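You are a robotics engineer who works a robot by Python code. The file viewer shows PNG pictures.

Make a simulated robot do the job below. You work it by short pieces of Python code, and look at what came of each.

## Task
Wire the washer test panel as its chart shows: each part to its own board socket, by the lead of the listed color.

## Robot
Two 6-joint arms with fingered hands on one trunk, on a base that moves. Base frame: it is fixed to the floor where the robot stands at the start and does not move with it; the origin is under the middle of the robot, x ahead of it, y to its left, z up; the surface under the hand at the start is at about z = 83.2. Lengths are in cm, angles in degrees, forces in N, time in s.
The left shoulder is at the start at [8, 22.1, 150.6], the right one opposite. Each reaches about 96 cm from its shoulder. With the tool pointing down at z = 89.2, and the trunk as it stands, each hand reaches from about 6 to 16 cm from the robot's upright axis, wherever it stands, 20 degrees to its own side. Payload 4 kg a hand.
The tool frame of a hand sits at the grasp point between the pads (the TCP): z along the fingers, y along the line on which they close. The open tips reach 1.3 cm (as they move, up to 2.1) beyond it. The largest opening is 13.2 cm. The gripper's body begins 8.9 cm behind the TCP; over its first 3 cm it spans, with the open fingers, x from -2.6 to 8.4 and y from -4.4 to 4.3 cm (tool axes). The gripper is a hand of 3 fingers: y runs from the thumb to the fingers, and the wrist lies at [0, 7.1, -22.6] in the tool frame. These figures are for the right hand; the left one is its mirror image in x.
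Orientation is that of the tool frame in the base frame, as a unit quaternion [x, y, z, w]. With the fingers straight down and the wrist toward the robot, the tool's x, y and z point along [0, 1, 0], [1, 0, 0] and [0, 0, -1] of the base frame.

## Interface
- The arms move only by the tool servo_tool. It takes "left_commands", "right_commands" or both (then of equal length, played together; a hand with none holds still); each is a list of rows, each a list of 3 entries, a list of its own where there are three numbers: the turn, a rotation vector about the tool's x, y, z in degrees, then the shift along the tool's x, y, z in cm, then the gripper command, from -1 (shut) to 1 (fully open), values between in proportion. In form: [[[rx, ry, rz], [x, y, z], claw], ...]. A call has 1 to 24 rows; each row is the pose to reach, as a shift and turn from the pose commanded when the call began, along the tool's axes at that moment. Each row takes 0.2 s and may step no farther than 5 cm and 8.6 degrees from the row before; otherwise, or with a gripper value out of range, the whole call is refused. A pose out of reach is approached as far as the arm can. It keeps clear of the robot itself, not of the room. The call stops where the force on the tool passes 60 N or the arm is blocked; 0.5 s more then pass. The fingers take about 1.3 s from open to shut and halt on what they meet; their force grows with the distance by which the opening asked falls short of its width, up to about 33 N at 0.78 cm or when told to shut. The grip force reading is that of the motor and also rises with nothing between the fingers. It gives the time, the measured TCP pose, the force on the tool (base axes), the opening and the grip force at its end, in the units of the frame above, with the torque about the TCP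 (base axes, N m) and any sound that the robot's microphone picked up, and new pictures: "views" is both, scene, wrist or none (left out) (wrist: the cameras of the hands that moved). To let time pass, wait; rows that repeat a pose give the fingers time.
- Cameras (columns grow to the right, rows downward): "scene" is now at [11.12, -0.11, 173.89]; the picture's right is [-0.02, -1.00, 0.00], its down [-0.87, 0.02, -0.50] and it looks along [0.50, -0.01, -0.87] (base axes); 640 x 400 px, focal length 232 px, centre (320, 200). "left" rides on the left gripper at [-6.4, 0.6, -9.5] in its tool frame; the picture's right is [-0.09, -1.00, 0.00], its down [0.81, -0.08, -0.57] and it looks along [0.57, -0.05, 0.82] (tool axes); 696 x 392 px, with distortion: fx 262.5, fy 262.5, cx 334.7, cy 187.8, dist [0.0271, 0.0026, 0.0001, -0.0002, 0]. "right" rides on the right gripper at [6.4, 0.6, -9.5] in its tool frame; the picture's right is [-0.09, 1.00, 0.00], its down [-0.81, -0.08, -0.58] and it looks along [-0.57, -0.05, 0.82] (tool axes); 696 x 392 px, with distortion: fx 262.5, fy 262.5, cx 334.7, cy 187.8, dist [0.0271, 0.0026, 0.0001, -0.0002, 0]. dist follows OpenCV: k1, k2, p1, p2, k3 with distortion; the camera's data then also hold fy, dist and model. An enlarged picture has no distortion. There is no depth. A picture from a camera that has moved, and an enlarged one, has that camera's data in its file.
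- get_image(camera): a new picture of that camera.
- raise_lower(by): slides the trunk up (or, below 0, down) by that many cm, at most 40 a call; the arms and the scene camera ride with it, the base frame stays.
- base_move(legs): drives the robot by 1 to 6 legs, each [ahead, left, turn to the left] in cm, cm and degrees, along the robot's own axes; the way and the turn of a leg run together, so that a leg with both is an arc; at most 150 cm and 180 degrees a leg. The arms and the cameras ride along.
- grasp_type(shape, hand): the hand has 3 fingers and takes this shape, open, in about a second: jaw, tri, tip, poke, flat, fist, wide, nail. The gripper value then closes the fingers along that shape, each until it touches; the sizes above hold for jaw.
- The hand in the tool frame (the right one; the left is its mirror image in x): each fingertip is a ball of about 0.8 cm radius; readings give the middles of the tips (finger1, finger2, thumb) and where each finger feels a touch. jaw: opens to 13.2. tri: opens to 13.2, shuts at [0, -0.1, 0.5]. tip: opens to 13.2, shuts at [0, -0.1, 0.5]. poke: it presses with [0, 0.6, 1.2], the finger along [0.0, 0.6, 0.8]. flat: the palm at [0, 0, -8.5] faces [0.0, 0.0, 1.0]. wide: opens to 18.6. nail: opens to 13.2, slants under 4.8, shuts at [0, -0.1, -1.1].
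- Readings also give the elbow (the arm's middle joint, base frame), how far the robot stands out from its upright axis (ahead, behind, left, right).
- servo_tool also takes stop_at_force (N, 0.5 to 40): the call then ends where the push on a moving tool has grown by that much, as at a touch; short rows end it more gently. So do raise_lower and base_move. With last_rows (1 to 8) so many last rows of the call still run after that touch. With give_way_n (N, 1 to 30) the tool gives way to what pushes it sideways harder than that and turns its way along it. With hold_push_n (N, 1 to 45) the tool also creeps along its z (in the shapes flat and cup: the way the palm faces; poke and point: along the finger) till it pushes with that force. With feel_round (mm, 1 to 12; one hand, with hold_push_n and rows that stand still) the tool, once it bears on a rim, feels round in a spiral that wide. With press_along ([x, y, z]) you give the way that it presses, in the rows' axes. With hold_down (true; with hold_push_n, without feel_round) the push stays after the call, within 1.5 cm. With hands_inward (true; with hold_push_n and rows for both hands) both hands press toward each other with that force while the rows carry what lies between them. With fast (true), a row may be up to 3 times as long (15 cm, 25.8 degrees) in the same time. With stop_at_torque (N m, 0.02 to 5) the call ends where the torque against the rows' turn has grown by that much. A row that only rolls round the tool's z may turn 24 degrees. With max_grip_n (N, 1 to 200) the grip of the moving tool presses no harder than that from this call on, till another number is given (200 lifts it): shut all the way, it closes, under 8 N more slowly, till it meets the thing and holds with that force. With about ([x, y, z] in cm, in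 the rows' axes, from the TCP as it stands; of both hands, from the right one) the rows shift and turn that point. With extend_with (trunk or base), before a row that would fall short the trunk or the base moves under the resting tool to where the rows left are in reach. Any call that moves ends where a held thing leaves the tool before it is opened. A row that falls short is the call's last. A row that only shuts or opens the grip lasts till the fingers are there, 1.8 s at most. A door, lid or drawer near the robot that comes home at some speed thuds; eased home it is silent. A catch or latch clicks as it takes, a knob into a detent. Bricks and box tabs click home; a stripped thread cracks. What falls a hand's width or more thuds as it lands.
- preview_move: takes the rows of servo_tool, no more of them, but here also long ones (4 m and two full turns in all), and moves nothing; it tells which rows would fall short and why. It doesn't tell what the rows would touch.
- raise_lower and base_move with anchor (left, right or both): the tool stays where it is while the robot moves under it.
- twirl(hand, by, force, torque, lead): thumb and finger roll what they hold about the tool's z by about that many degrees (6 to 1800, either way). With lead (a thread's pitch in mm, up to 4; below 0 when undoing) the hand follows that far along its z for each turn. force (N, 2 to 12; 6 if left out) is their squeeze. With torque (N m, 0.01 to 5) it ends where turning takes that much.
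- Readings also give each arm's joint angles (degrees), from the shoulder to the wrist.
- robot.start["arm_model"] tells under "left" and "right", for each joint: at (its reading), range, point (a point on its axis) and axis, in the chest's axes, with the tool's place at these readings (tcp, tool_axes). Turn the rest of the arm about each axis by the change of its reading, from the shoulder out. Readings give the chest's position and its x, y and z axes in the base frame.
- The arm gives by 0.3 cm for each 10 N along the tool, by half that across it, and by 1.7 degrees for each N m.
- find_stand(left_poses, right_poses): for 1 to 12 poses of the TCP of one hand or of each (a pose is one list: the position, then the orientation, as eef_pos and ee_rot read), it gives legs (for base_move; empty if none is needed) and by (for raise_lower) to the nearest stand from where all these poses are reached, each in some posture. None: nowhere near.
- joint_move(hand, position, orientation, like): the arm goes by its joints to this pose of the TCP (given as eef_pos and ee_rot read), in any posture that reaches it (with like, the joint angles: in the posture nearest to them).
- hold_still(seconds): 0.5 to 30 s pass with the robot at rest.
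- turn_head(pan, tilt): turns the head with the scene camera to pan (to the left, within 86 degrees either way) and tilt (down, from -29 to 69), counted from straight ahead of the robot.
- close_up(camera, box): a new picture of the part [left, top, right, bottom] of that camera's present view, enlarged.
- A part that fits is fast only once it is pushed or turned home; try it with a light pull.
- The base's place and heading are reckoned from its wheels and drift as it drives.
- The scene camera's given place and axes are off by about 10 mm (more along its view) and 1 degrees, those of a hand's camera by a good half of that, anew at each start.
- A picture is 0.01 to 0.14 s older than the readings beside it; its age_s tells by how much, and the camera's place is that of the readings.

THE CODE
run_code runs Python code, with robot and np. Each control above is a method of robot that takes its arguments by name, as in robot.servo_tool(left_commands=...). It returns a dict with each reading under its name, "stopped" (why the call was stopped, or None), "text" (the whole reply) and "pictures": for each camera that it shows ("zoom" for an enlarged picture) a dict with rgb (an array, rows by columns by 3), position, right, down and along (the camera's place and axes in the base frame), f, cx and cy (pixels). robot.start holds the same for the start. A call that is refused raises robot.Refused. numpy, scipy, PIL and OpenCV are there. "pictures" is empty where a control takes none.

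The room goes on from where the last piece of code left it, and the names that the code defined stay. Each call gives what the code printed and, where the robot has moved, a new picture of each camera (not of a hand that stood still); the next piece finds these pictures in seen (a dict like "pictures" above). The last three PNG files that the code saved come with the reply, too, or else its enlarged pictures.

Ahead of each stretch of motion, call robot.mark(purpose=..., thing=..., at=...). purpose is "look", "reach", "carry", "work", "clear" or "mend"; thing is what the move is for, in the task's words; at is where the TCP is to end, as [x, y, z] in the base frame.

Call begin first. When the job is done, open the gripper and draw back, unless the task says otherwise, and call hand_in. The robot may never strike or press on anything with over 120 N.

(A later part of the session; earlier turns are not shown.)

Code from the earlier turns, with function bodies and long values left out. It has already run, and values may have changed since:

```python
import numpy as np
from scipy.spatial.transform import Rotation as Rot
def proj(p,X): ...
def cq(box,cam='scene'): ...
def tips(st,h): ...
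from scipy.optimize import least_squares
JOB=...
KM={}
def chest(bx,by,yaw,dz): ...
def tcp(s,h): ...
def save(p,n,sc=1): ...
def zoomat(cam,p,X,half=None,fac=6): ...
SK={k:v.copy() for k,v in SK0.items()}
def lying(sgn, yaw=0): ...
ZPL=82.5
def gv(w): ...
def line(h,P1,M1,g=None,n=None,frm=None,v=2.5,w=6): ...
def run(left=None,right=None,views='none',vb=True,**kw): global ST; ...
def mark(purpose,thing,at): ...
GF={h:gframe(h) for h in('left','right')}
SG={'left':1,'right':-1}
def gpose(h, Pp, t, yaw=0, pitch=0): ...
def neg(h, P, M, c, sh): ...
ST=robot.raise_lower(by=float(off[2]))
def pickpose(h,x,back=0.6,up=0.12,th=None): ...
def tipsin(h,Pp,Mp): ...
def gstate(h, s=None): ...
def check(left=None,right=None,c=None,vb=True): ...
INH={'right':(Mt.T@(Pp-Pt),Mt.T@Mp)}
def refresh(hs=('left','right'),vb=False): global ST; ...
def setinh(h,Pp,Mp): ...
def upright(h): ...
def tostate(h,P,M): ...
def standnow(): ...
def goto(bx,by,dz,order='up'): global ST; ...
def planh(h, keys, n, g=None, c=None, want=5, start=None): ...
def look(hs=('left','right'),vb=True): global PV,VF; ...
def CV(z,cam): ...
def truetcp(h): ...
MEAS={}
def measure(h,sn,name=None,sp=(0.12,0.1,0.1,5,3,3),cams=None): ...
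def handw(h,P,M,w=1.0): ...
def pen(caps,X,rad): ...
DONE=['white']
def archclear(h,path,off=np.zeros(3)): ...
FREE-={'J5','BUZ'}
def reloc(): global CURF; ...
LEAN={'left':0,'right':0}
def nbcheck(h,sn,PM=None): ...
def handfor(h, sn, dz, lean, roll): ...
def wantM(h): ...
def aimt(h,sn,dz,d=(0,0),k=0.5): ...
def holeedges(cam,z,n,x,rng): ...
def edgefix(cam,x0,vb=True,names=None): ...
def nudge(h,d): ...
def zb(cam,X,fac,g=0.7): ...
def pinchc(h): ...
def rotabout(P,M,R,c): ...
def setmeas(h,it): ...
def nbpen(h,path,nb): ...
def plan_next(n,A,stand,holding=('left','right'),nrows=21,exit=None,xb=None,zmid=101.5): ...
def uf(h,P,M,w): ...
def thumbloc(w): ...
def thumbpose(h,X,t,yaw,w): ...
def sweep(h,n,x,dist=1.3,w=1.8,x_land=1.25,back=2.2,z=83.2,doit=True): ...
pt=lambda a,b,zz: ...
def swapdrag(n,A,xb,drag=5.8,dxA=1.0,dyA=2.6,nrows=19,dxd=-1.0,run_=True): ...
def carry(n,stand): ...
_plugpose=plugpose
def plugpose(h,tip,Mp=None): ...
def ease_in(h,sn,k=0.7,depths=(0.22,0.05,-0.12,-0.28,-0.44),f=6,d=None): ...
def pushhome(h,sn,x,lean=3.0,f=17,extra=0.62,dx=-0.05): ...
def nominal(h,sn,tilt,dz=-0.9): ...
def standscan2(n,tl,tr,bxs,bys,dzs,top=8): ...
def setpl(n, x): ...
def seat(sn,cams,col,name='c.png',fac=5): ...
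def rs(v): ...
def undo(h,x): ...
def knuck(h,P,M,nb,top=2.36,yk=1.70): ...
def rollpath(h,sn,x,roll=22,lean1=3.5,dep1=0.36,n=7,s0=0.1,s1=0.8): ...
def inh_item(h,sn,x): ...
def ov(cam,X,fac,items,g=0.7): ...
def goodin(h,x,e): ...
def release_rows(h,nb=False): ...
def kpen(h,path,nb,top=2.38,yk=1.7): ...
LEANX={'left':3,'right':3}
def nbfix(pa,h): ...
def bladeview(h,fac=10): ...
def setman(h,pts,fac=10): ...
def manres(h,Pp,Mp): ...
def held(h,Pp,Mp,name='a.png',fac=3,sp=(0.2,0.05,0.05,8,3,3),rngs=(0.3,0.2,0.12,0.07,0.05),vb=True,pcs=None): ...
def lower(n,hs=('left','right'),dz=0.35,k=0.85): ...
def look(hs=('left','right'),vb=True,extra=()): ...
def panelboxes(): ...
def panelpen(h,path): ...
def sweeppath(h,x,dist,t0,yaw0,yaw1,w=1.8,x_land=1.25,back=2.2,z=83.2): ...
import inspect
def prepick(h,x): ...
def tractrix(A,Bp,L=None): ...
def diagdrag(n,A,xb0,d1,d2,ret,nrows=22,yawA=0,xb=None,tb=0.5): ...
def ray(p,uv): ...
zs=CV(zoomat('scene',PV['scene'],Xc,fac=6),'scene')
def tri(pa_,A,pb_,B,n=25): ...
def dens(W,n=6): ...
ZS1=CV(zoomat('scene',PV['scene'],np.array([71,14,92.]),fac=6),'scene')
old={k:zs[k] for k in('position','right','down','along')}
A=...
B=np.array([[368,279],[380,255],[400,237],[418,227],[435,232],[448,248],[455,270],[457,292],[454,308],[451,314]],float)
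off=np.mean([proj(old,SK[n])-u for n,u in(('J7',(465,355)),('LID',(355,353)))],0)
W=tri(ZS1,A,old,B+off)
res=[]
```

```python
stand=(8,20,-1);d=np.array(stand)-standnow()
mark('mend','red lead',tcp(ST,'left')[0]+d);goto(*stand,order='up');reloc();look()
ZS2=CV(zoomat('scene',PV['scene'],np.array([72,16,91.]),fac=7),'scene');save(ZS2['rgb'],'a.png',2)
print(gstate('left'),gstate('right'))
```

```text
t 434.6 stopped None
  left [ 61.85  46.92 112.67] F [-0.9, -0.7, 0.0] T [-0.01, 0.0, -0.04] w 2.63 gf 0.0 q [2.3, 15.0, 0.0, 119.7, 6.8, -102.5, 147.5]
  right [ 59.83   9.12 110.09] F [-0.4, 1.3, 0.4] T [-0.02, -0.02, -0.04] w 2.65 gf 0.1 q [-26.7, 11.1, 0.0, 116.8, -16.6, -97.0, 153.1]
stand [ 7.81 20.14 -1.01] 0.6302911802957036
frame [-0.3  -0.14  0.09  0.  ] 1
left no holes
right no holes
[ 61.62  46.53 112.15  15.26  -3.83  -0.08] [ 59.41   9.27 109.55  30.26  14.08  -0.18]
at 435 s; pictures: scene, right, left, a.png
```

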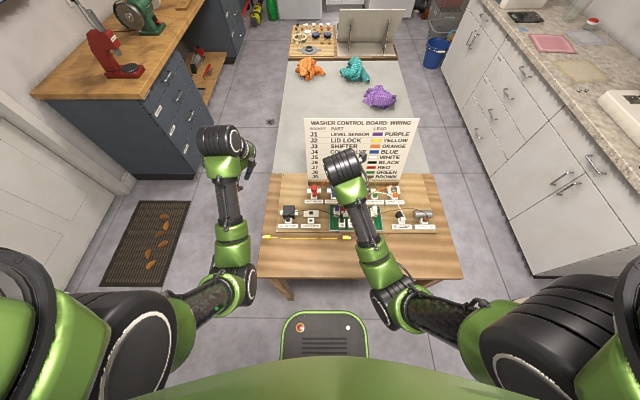

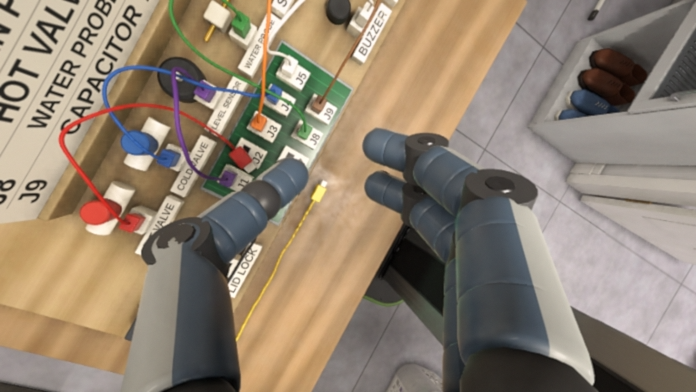

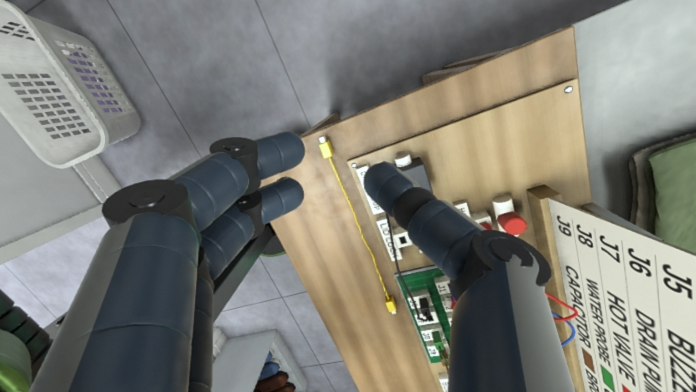

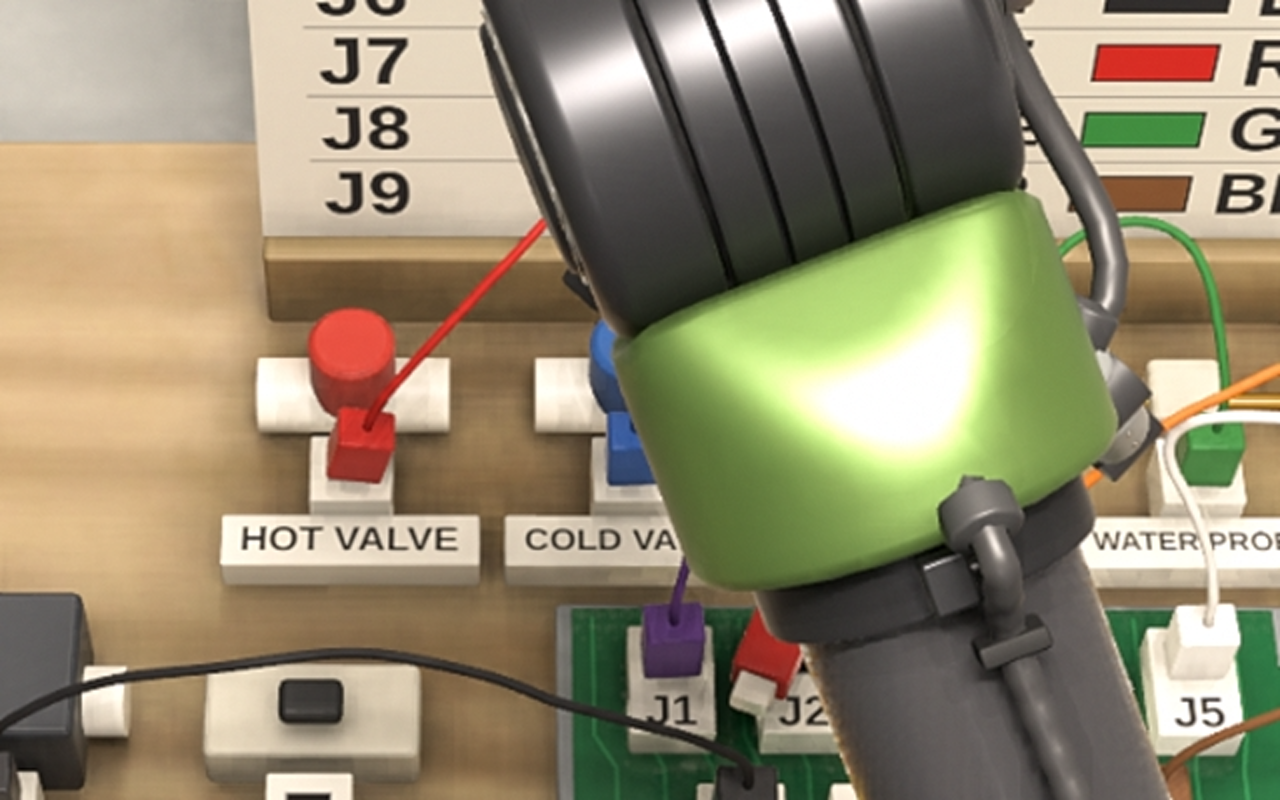

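```python
ZR2=CV(cq([20,55,340,235],'right'),'right');save(ZR2['rgb'],'b.png',2);print(ZR2['position'])
seat('HOT',('scene','right','left'),'red',name='c.png');
```

```text
[ 62.73   9.6  122.15]
HOT [ 0.52 12.16 -3.06 -0.83 -0.09  0.01] (320, 0.48, 0.0209)
at 435 s; pictures: b.png
```

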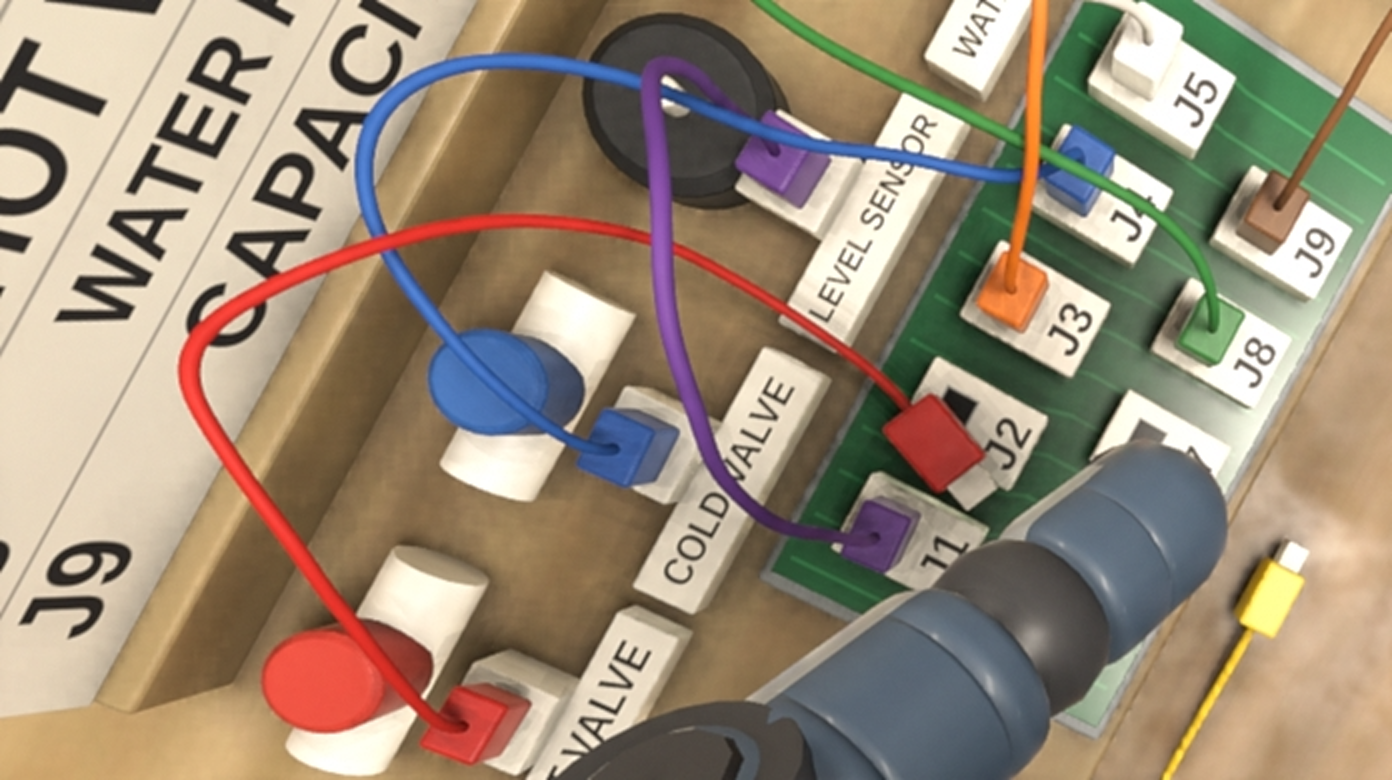

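```python
def tri2(pa_,A,pb_,B,n=20):
    # ordered matching of two image polylines
    A=np.array(A,float);B=np.array(B,float);Bd=np.concatenate([np.linspace(a,b,n,endpoint=False) for a,b in zip(B[:-1],B[1:])]+[B[-1:]]);RB=[ray(pb_,s) for s in Bd]
    E=np.zeros((len(A),len(Bd)));Xs=np.zeros(E.shape+(3,))
    for i,uv in enumerate(A):
        o1,d1=ray(pa_,uv)
        for j,(o2,d2) in enumerate(RB):
            t=np.linalg.lstsq(np.c_[d1,-d2],o2-o1,rcond=None)[0];Xs[i,j]=(o1+d1*t[0]+o2+d2*t[1])/2;E[i,j]=np.linalg.norm(o1+d1*t[0]-o2-d2*t[1])
    D=E[0]**2/0.1**2;bk=[]
    for i in range(1,len(A)):
        L=((Xs[i][:,None]-Xs[i-1][None])**2).sum(2)/4+D[None];L[np.triu_indices(len(Bd),0)]=1e9;bk.append(L.argmin(1));D=L.min(1)+E[i]**2/0.1**2
    j=int(D.argmin());js=[j]
    for b in bk[::-1]: j=b[j];js.append(j)
    js=js[::-1];return np.array([np.r_[Xs[i,j],E[i,j]] for i,j in enumerate(js)])
WIRE={}
for n,A,B in (('red',[[285,445],[320,385],[400,288],[480,195],[535,153],[580,168],[640,215],[685,275],[715,345],[732,420],[730,495]],[[458,724],[410,695],[340,612],[260,505],[200,415],[190,365],[225,315],[320,265],[430,232],[520,222],[620,230],[700,260],[800,320],[880,378],[908,408]]),
  ('blue',[[557,445],[565,380],[590,310],[630,250],[670,213],[715,202],[770,212],[820,250],[860,305],[895,370],[935,420],[970,490],[1003,560],[1010,615]],[[615,447],[570,440],[510,395],[440,325],[385,250],[365,170],[385,110],[440,70],[520,61],[620,75],[700,108],[780,138],[880,153],[980,173],[1050,173],[1075,160]]),
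  ('purple',[[635,490],[648,410],[675,340],[720,280],[775,222],[830,195],[875,193],[895,230],[888,300],[870,370],[850,445]],[[876,538],[820,537],[765,517],[720,470],[688,400],[666,310],[660,200],[652,110],[655,70],[685,68],[730,105],[775,150]])):
    W=tri2(ZS1,np.array(A)/2,ZR2,np.array(B)/2);WIRE[n]=W[:,:3];print(n,np.linalg.norm(np.diff(W[:,:3],axis=0),axis=1).sum());print(W)
def pt2(p1,u1,p2,u2):
    o1,d1=ray(p1,u1);o2,d2=ray(p2,u2);t=np.linalg.lstsq(np.c_[d1,-d2],o2-o1,rcond=None)[0];return (o1+d1*t[0]+o2+d2*t[1])/2,np.linalg.norm(o1+d1*t[0]-o2-d2*t[1])
print('cap',pt2(ZS2,np.array([352,343])/2,ZR2,np.array([322,680])/2),'r',44/2/ZS2['f']*np.linalg.norm(ZS2['position']-[76.5,25,87]))
print('hot top',pt2(ZS2,np.array([368,425])/2,ZR2,np.array([461,723])/2),'J1 top',pt2(ZS2,np.array([674,618])/2,ZR2,np.array([874,537])/2),SK['HOT'],SK['J1'])
```

```text
red 24.950367743063726
[[72.99 24.42 88.25  0.03]
 [73.49 23.36 90.28  0.  ]
 [75.18 21.   92.58  0.  ]
 [76.85 18.65 94.59  0.11]
 [77.6  17.11 95.54  0.01]
 [78.11 15.65 94.52  0.03]
 [77.38 13.78 93.38  0.04]
 [76.53 12.31 91.82  0.01]
 [75.35 11.24 90.09  0.03]
 [73.66 10.66 88.62  0.  ]
 [71.7  10.7  87.42  0.  ]]
blue 29.496084237984277
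[[72.97 16.03 88.26  0.01]
 [74.23 15.88 89.76  0.03]
 [76.52 15.   90.37  0.09]
 [76.84 13.98 92.48  0.11]
 [77.32 12.91 93.51  0.02]
 [78.23 11.44 93.12  0.02]
 [77.99  9.79 92.96  0.01]
 [76.5   8.4  92.83  0.  ]
 [73.76  7.57 93.26  0.  ]
 [70.85  6.94 93.56  0.01]
 [68.76  6.08 93.72  0.02]
 [67.05  5.09 92.72  0.02]
 [66.2   3.81 90.74  0.01]
 [66.35  3.06 88.14  0.13]]
purple 24.29388724665462
[[ 66.38  14.64  93.43   0.02]
 [ 67.26  14.5   95.66   0.01]
 [ 68.36  13.85  97.16   0.04]
 [ 68.71  12.88  99.     0.  ]
 [ 69.29  11.6  100.47   0.01]
 [ 70.19  10.07 100.56   0.03]
 [ 71.4    8.58  99.55   0.  ]
 [ 72.56   7.46  97.21   0.01]
 [ 72.7    7.11  94.47   0.01]
 [ 72.92   7.05  91.49   0.01]
 [ 72.99   7.06  88.26   0.05]]
cap (array([76.49, 25.03, 87.64]), np.float64(0.04403781276043729)) r 1.4097269417687253
hot top (array([72.99, 24.41, 88.26]), np.float64(0.08733199198104079)) J1 top (array([66.19, 15.09, 88.27]), np.float64(0.04158475300436939)) [73.17 25.08 85.52] [66.28 15.07 85.52]
at 435 s; pictures: none, as the robot has not moved
```

```python
import types
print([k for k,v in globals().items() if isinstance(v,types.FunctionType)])
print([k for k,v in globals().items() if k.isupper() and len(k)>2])
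print(LEAN,LEANX,INH)
```

```text
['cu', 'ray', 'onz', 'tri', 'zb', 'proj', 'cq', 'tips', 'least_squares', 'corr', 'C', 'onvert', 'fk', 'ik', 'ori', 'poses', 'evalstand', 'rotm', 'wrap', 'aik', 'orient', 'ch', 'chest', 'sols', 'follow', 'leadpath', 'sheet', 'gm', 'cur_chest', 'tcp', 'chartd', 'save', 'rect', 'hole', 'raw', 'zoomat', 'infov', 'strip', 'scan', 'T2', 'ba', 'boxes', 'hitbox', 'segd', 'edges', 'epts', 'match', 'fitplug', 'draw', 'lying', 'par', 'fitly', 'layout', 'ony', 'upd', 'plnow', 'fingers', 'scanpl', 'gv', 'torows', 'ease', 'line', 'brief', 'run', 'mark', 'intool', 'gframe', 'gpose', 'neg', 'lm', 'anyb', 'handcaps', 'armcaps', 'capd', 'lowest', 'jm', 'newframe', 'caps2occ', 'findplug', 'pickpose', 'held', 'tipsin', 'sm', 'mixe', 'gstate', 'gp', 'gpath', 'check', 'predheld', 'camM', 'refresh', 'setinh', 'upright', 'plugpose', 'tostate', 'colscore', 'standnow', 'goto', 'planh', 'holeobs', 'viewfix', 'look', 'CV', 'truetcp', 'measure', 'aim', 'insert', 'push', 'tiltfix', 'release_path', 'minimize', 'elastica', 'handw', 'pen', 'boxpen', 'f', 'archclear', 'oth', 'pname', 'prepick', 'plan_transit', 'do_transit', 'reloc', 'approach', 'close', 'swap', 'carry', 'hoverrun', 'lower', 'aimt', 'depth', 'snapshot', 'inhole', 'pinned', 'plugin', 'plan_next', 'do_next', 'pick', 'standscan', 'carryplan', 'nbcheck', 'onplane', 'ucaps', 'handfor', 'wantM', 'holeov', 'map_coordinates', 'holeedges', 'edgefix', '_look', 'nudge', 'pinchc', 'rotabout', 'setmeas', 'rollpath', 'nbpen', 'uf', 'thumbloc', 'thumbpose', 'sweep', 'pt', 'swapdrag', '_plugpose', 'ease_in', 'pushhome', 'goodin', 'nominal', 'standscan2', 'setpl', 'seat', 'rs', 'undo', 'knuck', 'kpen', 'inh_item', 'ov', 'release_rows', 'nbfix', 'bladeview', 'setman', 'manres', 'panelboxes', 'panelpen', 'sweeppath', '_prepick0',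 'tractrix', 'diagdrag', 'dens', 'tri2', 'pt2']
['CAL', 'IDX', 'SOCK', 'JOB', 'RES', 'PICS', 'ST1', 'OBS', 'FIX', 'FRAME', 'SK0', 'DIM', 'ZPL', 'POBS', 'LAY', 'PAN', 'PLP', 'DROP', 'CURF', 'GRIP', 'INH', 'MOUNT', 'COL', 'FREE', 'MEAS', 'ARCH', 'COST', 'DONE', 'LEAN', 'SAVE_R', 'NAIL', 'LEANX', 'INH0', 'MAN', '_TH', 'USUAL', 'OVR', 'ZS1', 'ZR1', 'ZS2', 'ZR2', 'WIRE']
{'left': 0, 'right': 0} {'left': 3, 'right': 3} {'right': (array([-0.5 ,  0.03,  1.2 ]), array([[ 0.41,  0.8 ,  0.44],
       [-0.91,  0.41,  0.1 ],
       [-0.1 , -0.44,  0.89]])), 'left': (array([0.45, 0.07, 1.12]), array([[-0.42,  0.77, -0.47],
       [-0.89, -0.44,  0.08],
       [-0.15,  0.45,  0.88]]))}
at 435 s; pictures: none, as the robot has not moved
```

```python
COL={'left':'red','right':'red'};DONE.remove('red')
pa={'left':planh('left',[(0.55,[69.5,32,101,-8,-6,0]),(1,[72.8,25.9,91.0,-17,-1,0])],15,gv(1.8)),
    'right':planh('right',[(1,[64,4,105.5,-22,4,0])],15,gv(2.6))}
c_=check(pa['left'],pa['right']);print(c_,[archclear(h,pa[h]) for h in SG])
print([max(pen(handw(h,P,M,2.6),dens(np.concatenate(list(WIRE.values()))[:11]),0.15)[0] for P,M,g in pa[h]) for h in SG],[max(pen(handw('right',P,M,2.6),dens(WIRE['purple']),0.15)[0] for P,M,g in pa['right'])])
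if c_[0]>2 and c_[1]>2 and c_[2]:
    mark('mend','red lead',pa['left'][-1][0]);r=run(pa['left'],pa['right']);look()
    ims=seat('HOT',('left','right','scene'),'red',name=None,fac=3.5);save(np.concatenate([np.concatenate(ims[:2],1),np.concatenate([ims[2],ims[2]*0],1)],0),'a.png')
```

```text
margins {'left': (14.8, 0, [1.0, 16.0, 0.0, 116.0, 8.0, -100.0, 149.0]), 'right': (12.9, 10, [1.0, 12.0, 0.0, 110.0, 28.0, -89.0, 159.0])} 
 arms (15.8, 'wrist', 'wrist', 0) low {'left': (89.4, 'u1', 14), 'right': (103.7, 'u1', 14)} step [2.6 4.1]
(12.9, 15.8, np.True_) [(-6.2, 'l3', 'black', 14), (-5.2, 'u1', 'green', 14)]
[np.float64(-1.7469123849827504), -9] [np.float64(-7.606323856520532)]
t 439.0 stopped None
  left [73.32 26.49 91.01] F [-0.1, -0.1, 0.1] T [0.0, -0.03, -0.01] w 1.77 gf 0.0 q [-7.1, 22.9, 0.0, 66.4, 33.2, -53.8, 154.7]
  right [ 64.55   3.32 105.49] F [1.0, 0.5, 0.2] T [0.02, -0.01, 0.0] w 2.65 gf 0.1 q [8.9, 11.9, 0.0, 105.0, 41.2, -85.8, 158.6]
  > left joints allow a turn about the tool's z of: [80.0, -10.0]
  > right joints allow a turn about the tool's z of: [10.0, -60.0]
  err left [ 0.23 -0.05 -0.21] [-0.   -0.   -0.16]
  err right [ 0.22 -0.04 -0.17] [0.15 0.19 0.15]
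left edgefix [ 0.03  0.02  0.03  0.04 -0.07 -0.02] {'LID': 31} med 0.001
right no holes
HOT [ 0.63 10.95 -1.1  -1.63 -0.06 -0.02] (370, 0.47, 0.0219)
at 439 s; pictures: scene, right, left, a.png
```

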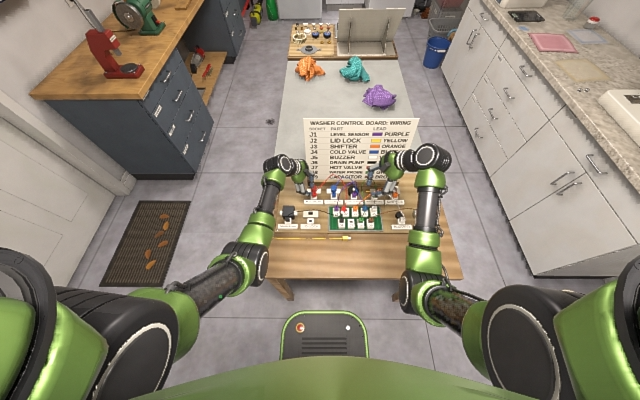

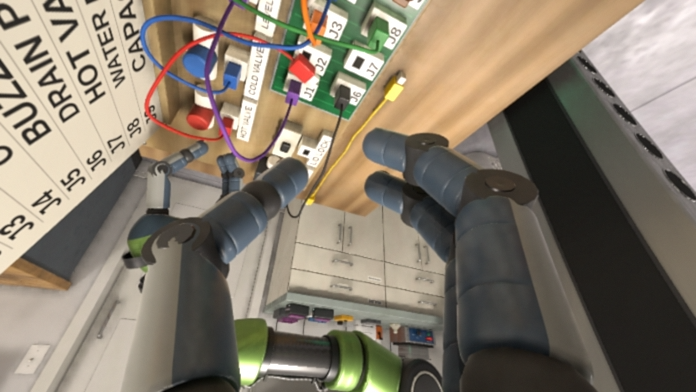

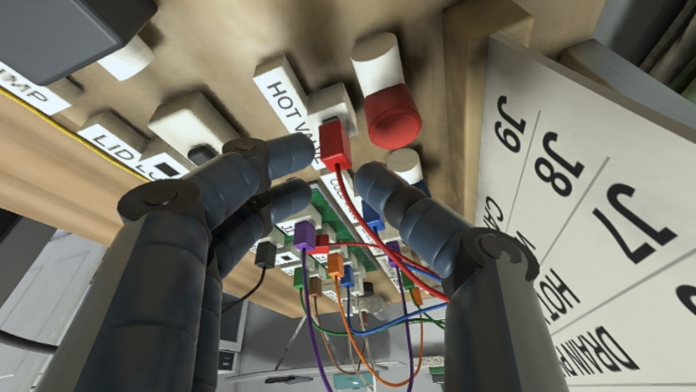

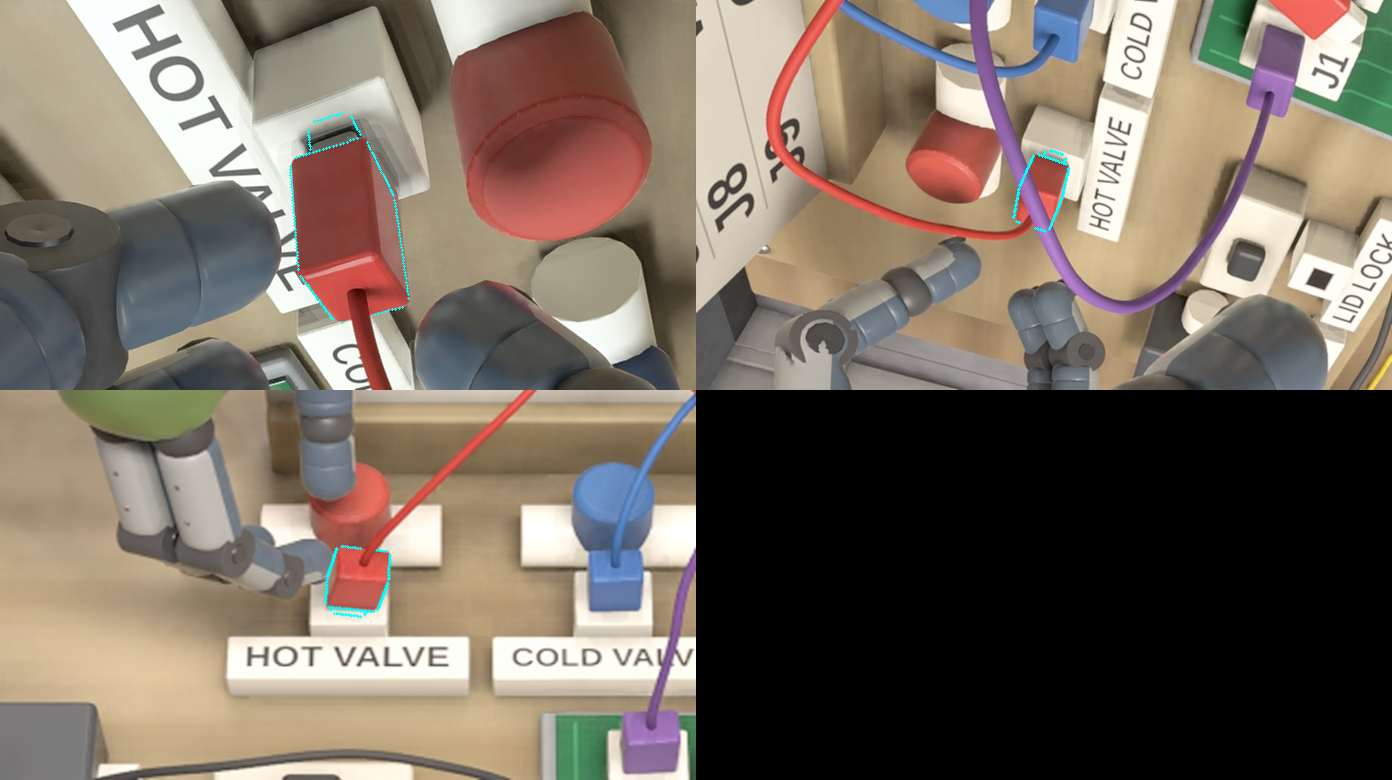

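```python
Xh=SK['HOT']+[0,0,1]
pl=CV(zoomat('left',PV['left'],Xh,fac=3.5),'left');pr=CV(zoomat('right',PV['right'],Xh,fac=3.5),'right');ps=CV(zoomat('scene',PV['scene'],Xh,fac=12),'scene')
obs=[(pl,[(469,185),(490,141),(545,116),(610,122),(648,155),(632,205),(560,239),(495,222)]),(pr,[(908-696,170),(925-696,150),(955-696,151),(982-696,180),(965-696,201),(930-696,195)]),(ps,[(310*640/696,103*400/390),(350*640/696,73*400/390),(390*640/696,103*400/390),(350*640/696,133*400/390)])]
def rs_(x):
    o=[]
    for p_,U in obs:
        for u in U:
            o1,d1=ray(p_,u);X=o1+d1*(x[2]-o1[2])/d1[2];o.append(np.hypot(*(X[:2]-x[:2]))-x[3])
    return o
s=least_squares(rs_,[76.5,25,87.3,1.4]);CAP=s.x;print(CAP,np.round(s.fun,2))
def cappen(h,P,M,w,c=None):
    c=CAP if c is None else c;best=-9
    for a,b,r,n in handw(h,P,M,w)[:2]:
        X=np.linspace(a,b,15);q=np.c_[np.hypot(*(X[:,:2]-c[:2]).T)-c[3],X[:,2]-c[2]];d=np.linalg.norm(np.maximum(q,0),axis=1)+np.minimum(q.max(1),0);best=max(best,(r-d).max())
    return round(float(best),2)
def posefor(h,Pp,Mp,back=0.78,up=0.24,th=58):
    P,M=pickpose(h,np.array([0,0,0.]),back,up,th);R=Mp@lying(SG[h],0).T
    return Pp+R@(P-[0,0,ZPL]),R@M
def inh2pose(h,sn,x):
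    M=Rot.from_rotvec(np.radians(x[1:4])).as_matrix()@upright(h);return SK[sn]+[x[4],x[5],-x[0]/2]+M[:,2]*(x[0]/2-2.1),M
Pp,Mp=inh2pose('left','HOT',[0.63,10.95,-1.1,-1.63,-0.06,-0.02]);print(Pp)
for back in(0.7,0.8,0.9):
    P,M=posefor('left',Pp,Mp,back);P2,M2=posefor('left',*inh2pose('left','HOT',[0.9,0,0,0,0,0]),back)
    print(back,tostate('left',P,M),[cappen('left',P,M,w) for w in(1.0,1.5,1.8)],'seated',[cappen('left',P2,M2,w) for w in(0.7,1.3)])
print(tips(ST,'left'),gstate('left'))
```

```text
[76.54 24.95 87.49  1.36] [-0.    0.01 -0.11 -0.16  0.    0.05 -0.08 -0.16 -0.03 -0.09  0.28  0.11  0.01  0.15  0.1   0.07 -0.09 -0.05]
[73.07 24.72 86.96]
0.7 [ 73.06  24.83  87.69 -21.04  -1.65  -0.95] [0.09, 0.24, 0.33] seated [0.22, 0.42]
0.8 [ 73.06  24.81  87.79 -21.04  -1.65  -0.95] [0.03, 0.19, 0.27] seated [0.17, 0.36]
0.9 [ 73.06  24.79  87.89 -21.04  -1.65  -0.95] [-0.03, 0.12, 0.2] seated [0.1, 0.31]
[[72.38 27.97 90.21]
 [71.4  25.96 90.93]
 [75.04 25.46 90.89]] [ 73.15  25.73  90.94 -16.96  -0.99  -0.06]
at 439 s; pictures: 3982_zoom.png, 3983_zoom.png, 3984_zoom.png
```

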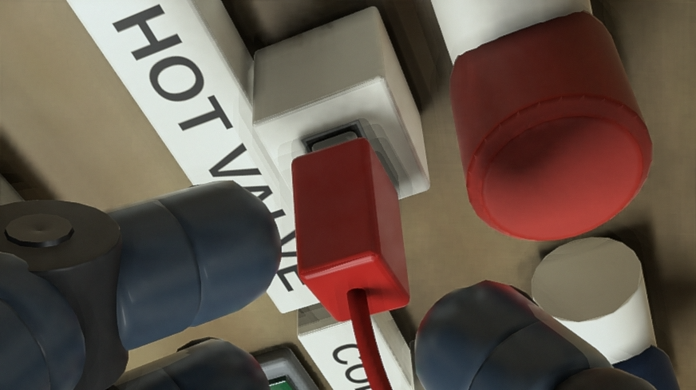

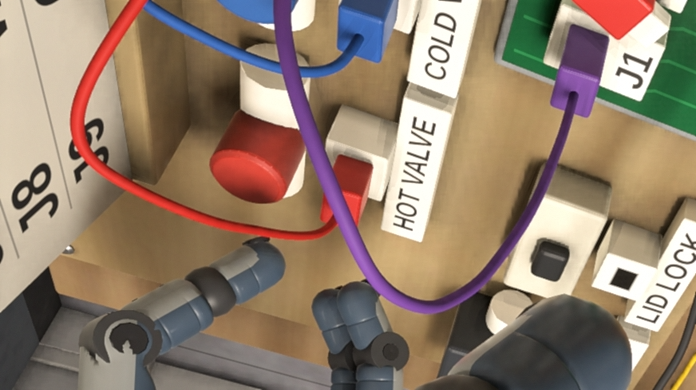

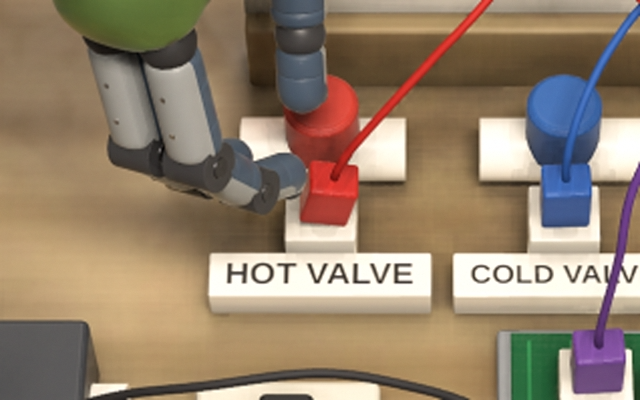

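```python
h='left';pl['sig']=0.02;pr['sig']=0.06;ps['sig']=0.06
Pp,Mp,q=held(h,Pp,Mp,pcs=[pl,pr,ps],name='a.png',sp=(0.15,0.15,0.15,4,4,4),rngs=(0.2,0.12,0.07,0.05))
print(Pp,np.degrees(Rot.from_matrix(Mp@upright(h).T).as_rotvec()))
Pt,Mt=truetcp(h);P0,M0=tcp(ST,h);print(Pt-P0)
P1,M1=posefor(h,Pp,Mp,0.82,0.24,59);P1=P1+P0-Pt;Pa=P1+[-0.1,0.06,0.05]
path=line(h,Pa+[0,0.35,0.9],M1,gv(1.7),n=2)+[(Pa+[0,0.15,0.4],M1,gv(1.7)),(Pa+[0,0.04,0.1],M1,gv(1.7)),(Pa,M1,gv(1.7))]
print([cappen(h,P,M,1.7) for P,M,g in path]);c_=check(left=path)
for P,M,g in path: print([np.round((c[0]-Pp)@Mp,2) for c in handw(h,P+Pt-P0,M,1.7) if c[3] in('t1','l1','u1')])
```

```text
held left [ 0.02 -0.04  0.01 -4.33 -0.54 -1.07] (377, 0.41, 0.0333) man []
[73.08 24.72 86.95] [ 6.62 -0.61 -0.55]
[ 0.06  0.04 -0.05]
[-1.65, -0.65, -0.21, 0.02, 0.08]
margins {'left': (15.7, 4, [-5.0, 24.0, 0.0, 56.0, 47.0, -48.0, 145.0]), 'right': (13.3, 0, [9.0, 13.0, 0.0, 104.0, 41.0, -86.0, 159.0])} 
 arms (22.8, 'hand', 't2', 0) low {'left': (86.0, 'u1', 4), 'right': (103.5, 'u1', 0)} step [1.1 3.7]
[array([ 1.74, -1.  , -2.79]), array([-0.7 , -3.16, -1.63]), array([-1.73, -1.26, -2.68])]
[array([ 1.62, -0.64, -1.77]), array([-0.83, -2.71, -0.46]), array([-1.85, -0.88, -1.63])]
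[array([ 1.61, -0.38, -1.3 ]), array([-0.84, -2.45,  0.01]), array([-1.85, -0.62, -1.16])]
[array([ 1.61, -0.24, -1.01]), array([-0.84, -2.31,  0.3 ]), array([-1.86, -0.48, -0.87])]
[array([ 1.61, -0.19, -0.92]), array([-0.84, -2.26,  0.39]), array([-1.86, -0.43, -0.78])]
at 439 s; pictures: a.png
```

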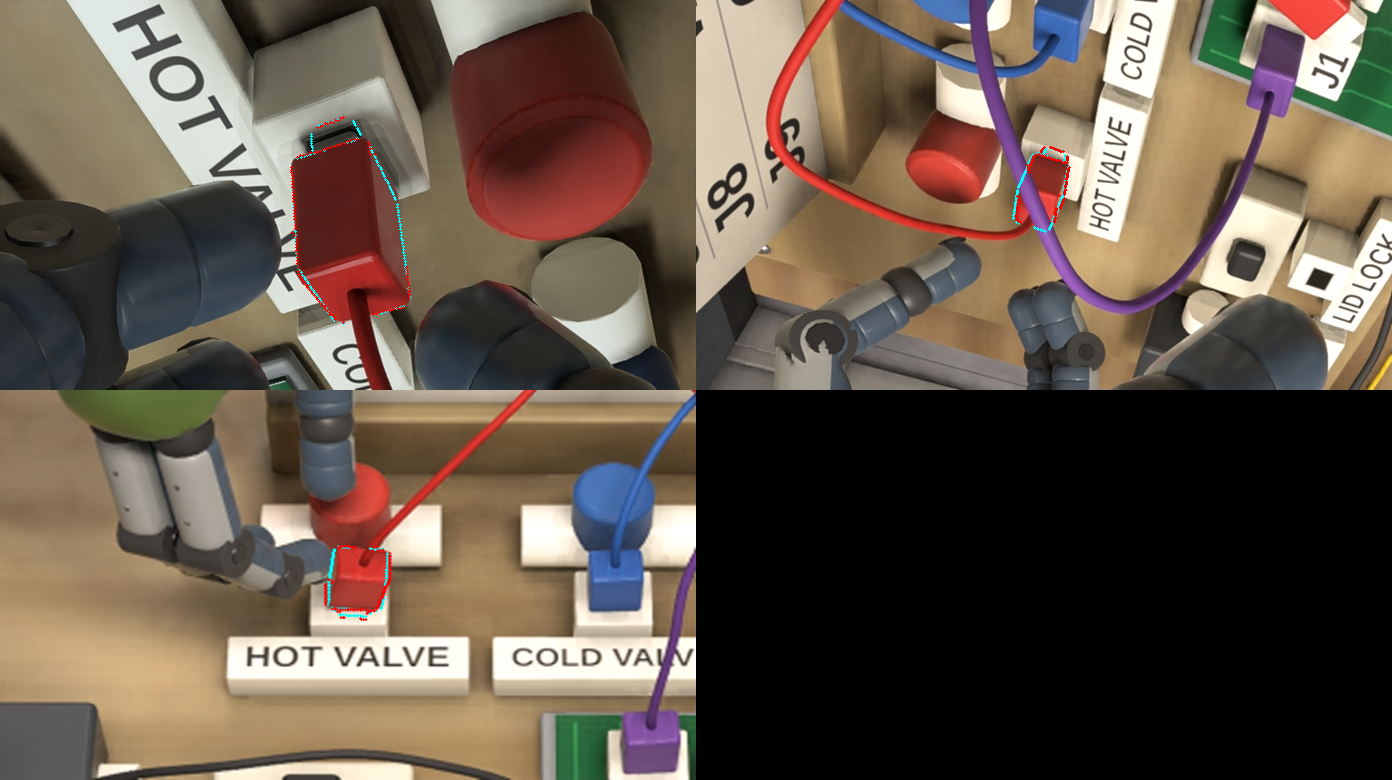

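```python
Mp=Rot.from_rotvec(np.radians([9,-0.8,-1])).as_matrix()@upright(h);Pp=np.array([73.05,24.72,86.95])
P1,M1=posefor(h,Pp,Mp,0.8,0.24,59);P1=P1+P0-Pt;Pa=P1+[-0.08,0.04,0.04]
path=line(h,Pa+[0,0.35,0.9],M1,gv(1.7),n=2)+[(Pa+[0,0.15,0.4],M1,gv(1.7)),(Pa+[0,0.04,0.1],M1,gv(1.7)),(Pa,M1,gv(1.7))]
mark('mend','red lead',P1);r=run(left=path,stop_at_force=5);refresh([h])
Pq,Mq,q=held(h,Pp,Mp,name='a.png',sp=(0.15,0.1,0.1,3,2,2),rngs=(0.2,0.12,0.07,0.05));print(Pq,tipsin(h,Pq,Mq))
```

```text
t 441.3 stopped stopped in row 5 (left hand): the force on the tool changed by as much as was asked; the commanded pose now lies on the row's line, as far along as the tool got
  left [73.   25.62 88.19] F [-2.9, -1.5, 0.7] T [-0.04, -0.01, -0.04] w 1.77 gf 0.1 q [-6.0, 22.9, 0.0, 59.9, 42.8, -48.7, 147.1]
  > left_touch: [-, -, [-0.45, -1.95, 0.94]]
  > left joints allow a turn about the tool's z of: [60.0, -10.0]
  > stopped in row 5 (left hand): the force on the tool changed by as much as was asked; the commanded pose now lies on the row's line, as far along as the tool got
  err left [-0.19  0.14  0.15] [-0.05 -0.01 -0.07]
held left [-0.18 -0.1   0.06  3.08  1.62 -0.76] (113, 0.89, 0.0039) man 
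[72.89 24.86 86.91] [[-1.02 -2.37  0.2 ]
 [-1.97 -0.66 -1.11]
 [ 1.65 -0.18 -1.18]]
at 441 s; pictures: scene, left, a.png
```

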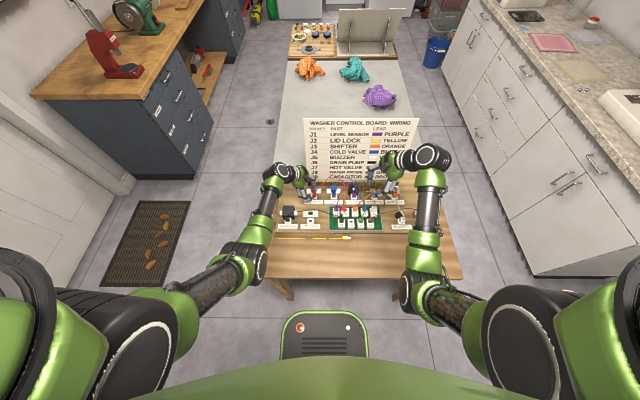

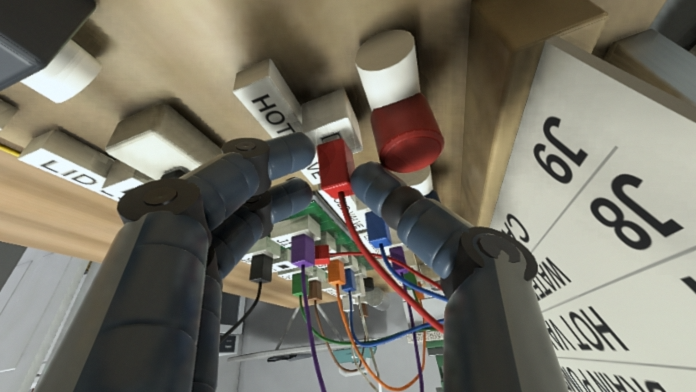

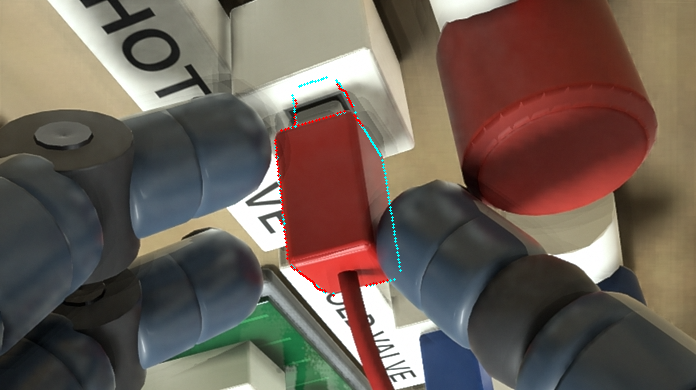

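```python
P1,M1=posefor(h,Pq,Mq,0.8,0.24,59);P,M=tcp(ST,h);print(P1-P,np.degrees(Rot.from_matrix(M1@M.T).as_rotvec()))
M1=Rot.from_rotvec(0.5*Rot.from_matrix(M1@M.T).as_rotvec()).as_matrix()@M;c=GF[h][0];P1=posefor(h,Pq,Mq,0.8,0.24,59)[0]+posefor(h,Pq,Mq,0.8,0.24,59)[1]@c-M1@c
path=[(P+(P1-P)*[0.0,0.3,0.1],M1,gv(1.4)),(P+(P1-P)*[0.1,0.8,0.7],M1,gv(1.4)),(P+(P1-P)*[0.3,1,1],M1,gv(1.4))]
mark('mend','red lead',P1);r=run(left=path,stop_at_force=7);refresh([h])
Pq,Mq,q=held(h,Pq,Mq,name='a.png',sp=(0.15,0.1,0.1,3,2,2),rngs=(0.2,0.12,0.07,0.05));tp=tipsin(h,Pq,Mq);print(Pq,tp)
if not r['stopped'] and -1.0<(tp[1,2]+tp[2,2])/2<-0.5:
    P,M=tcp(ST,h);P2=P+Mq[:,0]*(-(tp[1,0]+tp[2,0])/2*0.7)
    r=run(left=[(P2,M,-1)]*3,max_grip_n=20);refresh([h])
    Pq,Mq,q=held(h,Pq,Mq,name='b.png',sp=(0.15,0.08,0.08,4,2,2),rngs=(0.2,0.12,0.07,0.05));print(Pq,tipsin(h,Pq,Mq));setinh(h,Pq,Mq)
```

```text
[ 0.22 -0.12 -0.32] [ 3.01 -1.76  0.8 ]
t 442.6 stopped None
  left [73.19 25.46 87.81] F [-0.9, 0.1, 0.8] T [-0.06, 0.03, 0.0] w 1.37 gf 1.2 q [-6.8, 22.7, 0.0, 60.2, 40.6, -47.6, 148.4]
  > left_touch: [-, [0.84, 0.65, 0.39], [0.06, -1.08, 0.46]]
  > left joints allow a turn about the tool's z of: [60.0, -10.0]
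  err left [ 0.21 -0.12 -0.12] [-0.07  0.49  0.08]
held left [-0.08  0.07 -0.02 -0.65  4.06 -1.47] (83, 0.83, 0.0038) man 
[72.84 24.78 86.92] [[-0.37 -2.05  0.35]
 [-1.44 -0.22 -0.89]
 [ 1.56 -0.14 -0.66]]
t 443.6 stopped None
  left [73.23 25.44 87.83] F [1.5, -0.3, -0.4] T [-0.02, -0.02, 0.02] w 1.04 gf 8.4 q [-6.8, 22.7, 0.0, 60.2, 40.6, -47.5, 148.4]
  > left_touch: [-, [0.91, 0.77, 0.46], [0.35, -0.54, 0.4]]
  > left joints allow a turn about the tool's z of: [60.0, -10.0]
  err left [ 0.23 -0.04 -0.09] [ 0.04 -0.09 -0.  ]
held left [-0.01  0.    0.01 -0.48  0.72 -0.08] (67, 0.82, 0.008) man 
[72.84 24.78 86.9 ] [[ 0.23 -1.81  0.06]
 [-1.37 -0.21 -0.94]
 [ 1.43 -0.21 -0.71]]
at 444 s; pictures: scene, left, a.png, b.png
```

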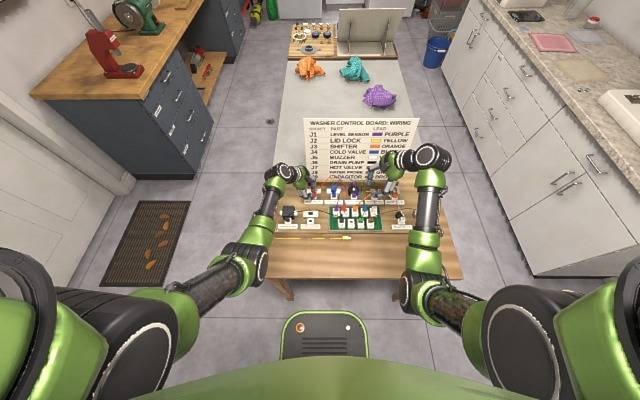

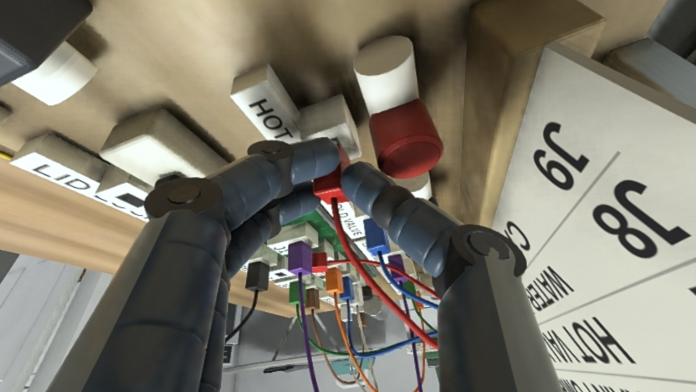

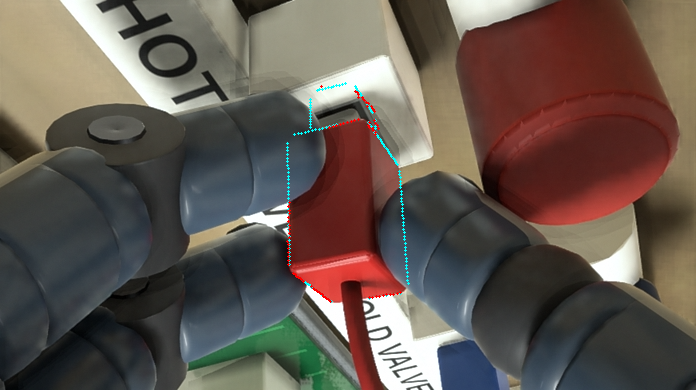

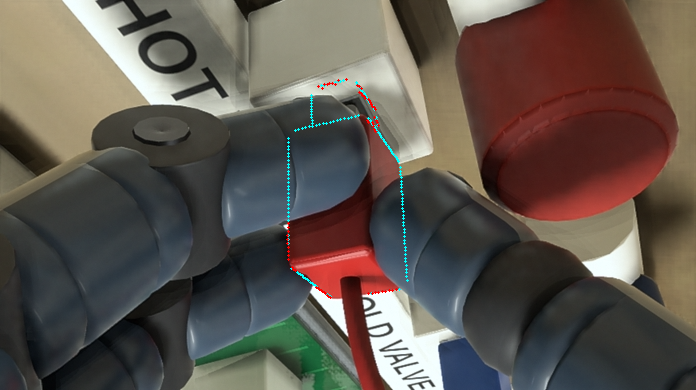

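```python
P,M=tcp(ST,h);u=np.array([0,-0.1,1.0])
path=[(P+u*s,M,-1) for s in(0.05,0.25,0.55,0.9,1.4,2.0)]
mark('mend','red lead',path[-1][0]);r=run(left=path,stop_at_force=25,max_grip_n=26);FREE.add('HOT');look()
e,rv,q=measure(h,'HOT',sp=(0.2,0.15,0.2,8,5,5));print(tipsin(h,*MEAS[h]))
```

```text
t 445.6 stopped None
  left [73.02 25.38 89.87] F [0.0, 0.1, -0.2] T [0.03, -0.02, -0.01] w 0.72 gf 11.5 q [-7.1, 21.8, 0.0, 64.9, 38.3, -50.3, 151.9]
  > left_touch: [[-0.75, -0.14, 0.71], [0.92, 0.88, 0.47], [0.3, -0.4, 0.42]]
  > left joints allow a turn about the tool's z of: [80.0, -10.0]
  > heard: pop
  err left [-0.07  0.11 -0.08] [ 0.02 -0.01  0.03]
left edgefix [-0.01  0.02  0.03  0.05 -0.04 -0.08] {'LID': 36, 'HOT': 22} med 0.008
right no holes
held left [-0.12 -0.03  0.07 -1.83 -1.    2.55] (234, 0.58, 0.0137) man []
   left HOT tip err [-0.16 -0.2   1.22] rot [ 9.27 -6.13 -1.82] pts [55, 103, 76]
[[ 0.58 -1.75 -0.31]
 [-1.34 -0.04 -0.99]
 [ 1.21 -0.26 -0.79]]
at 446 s; pictures: scene, left, a.png
```

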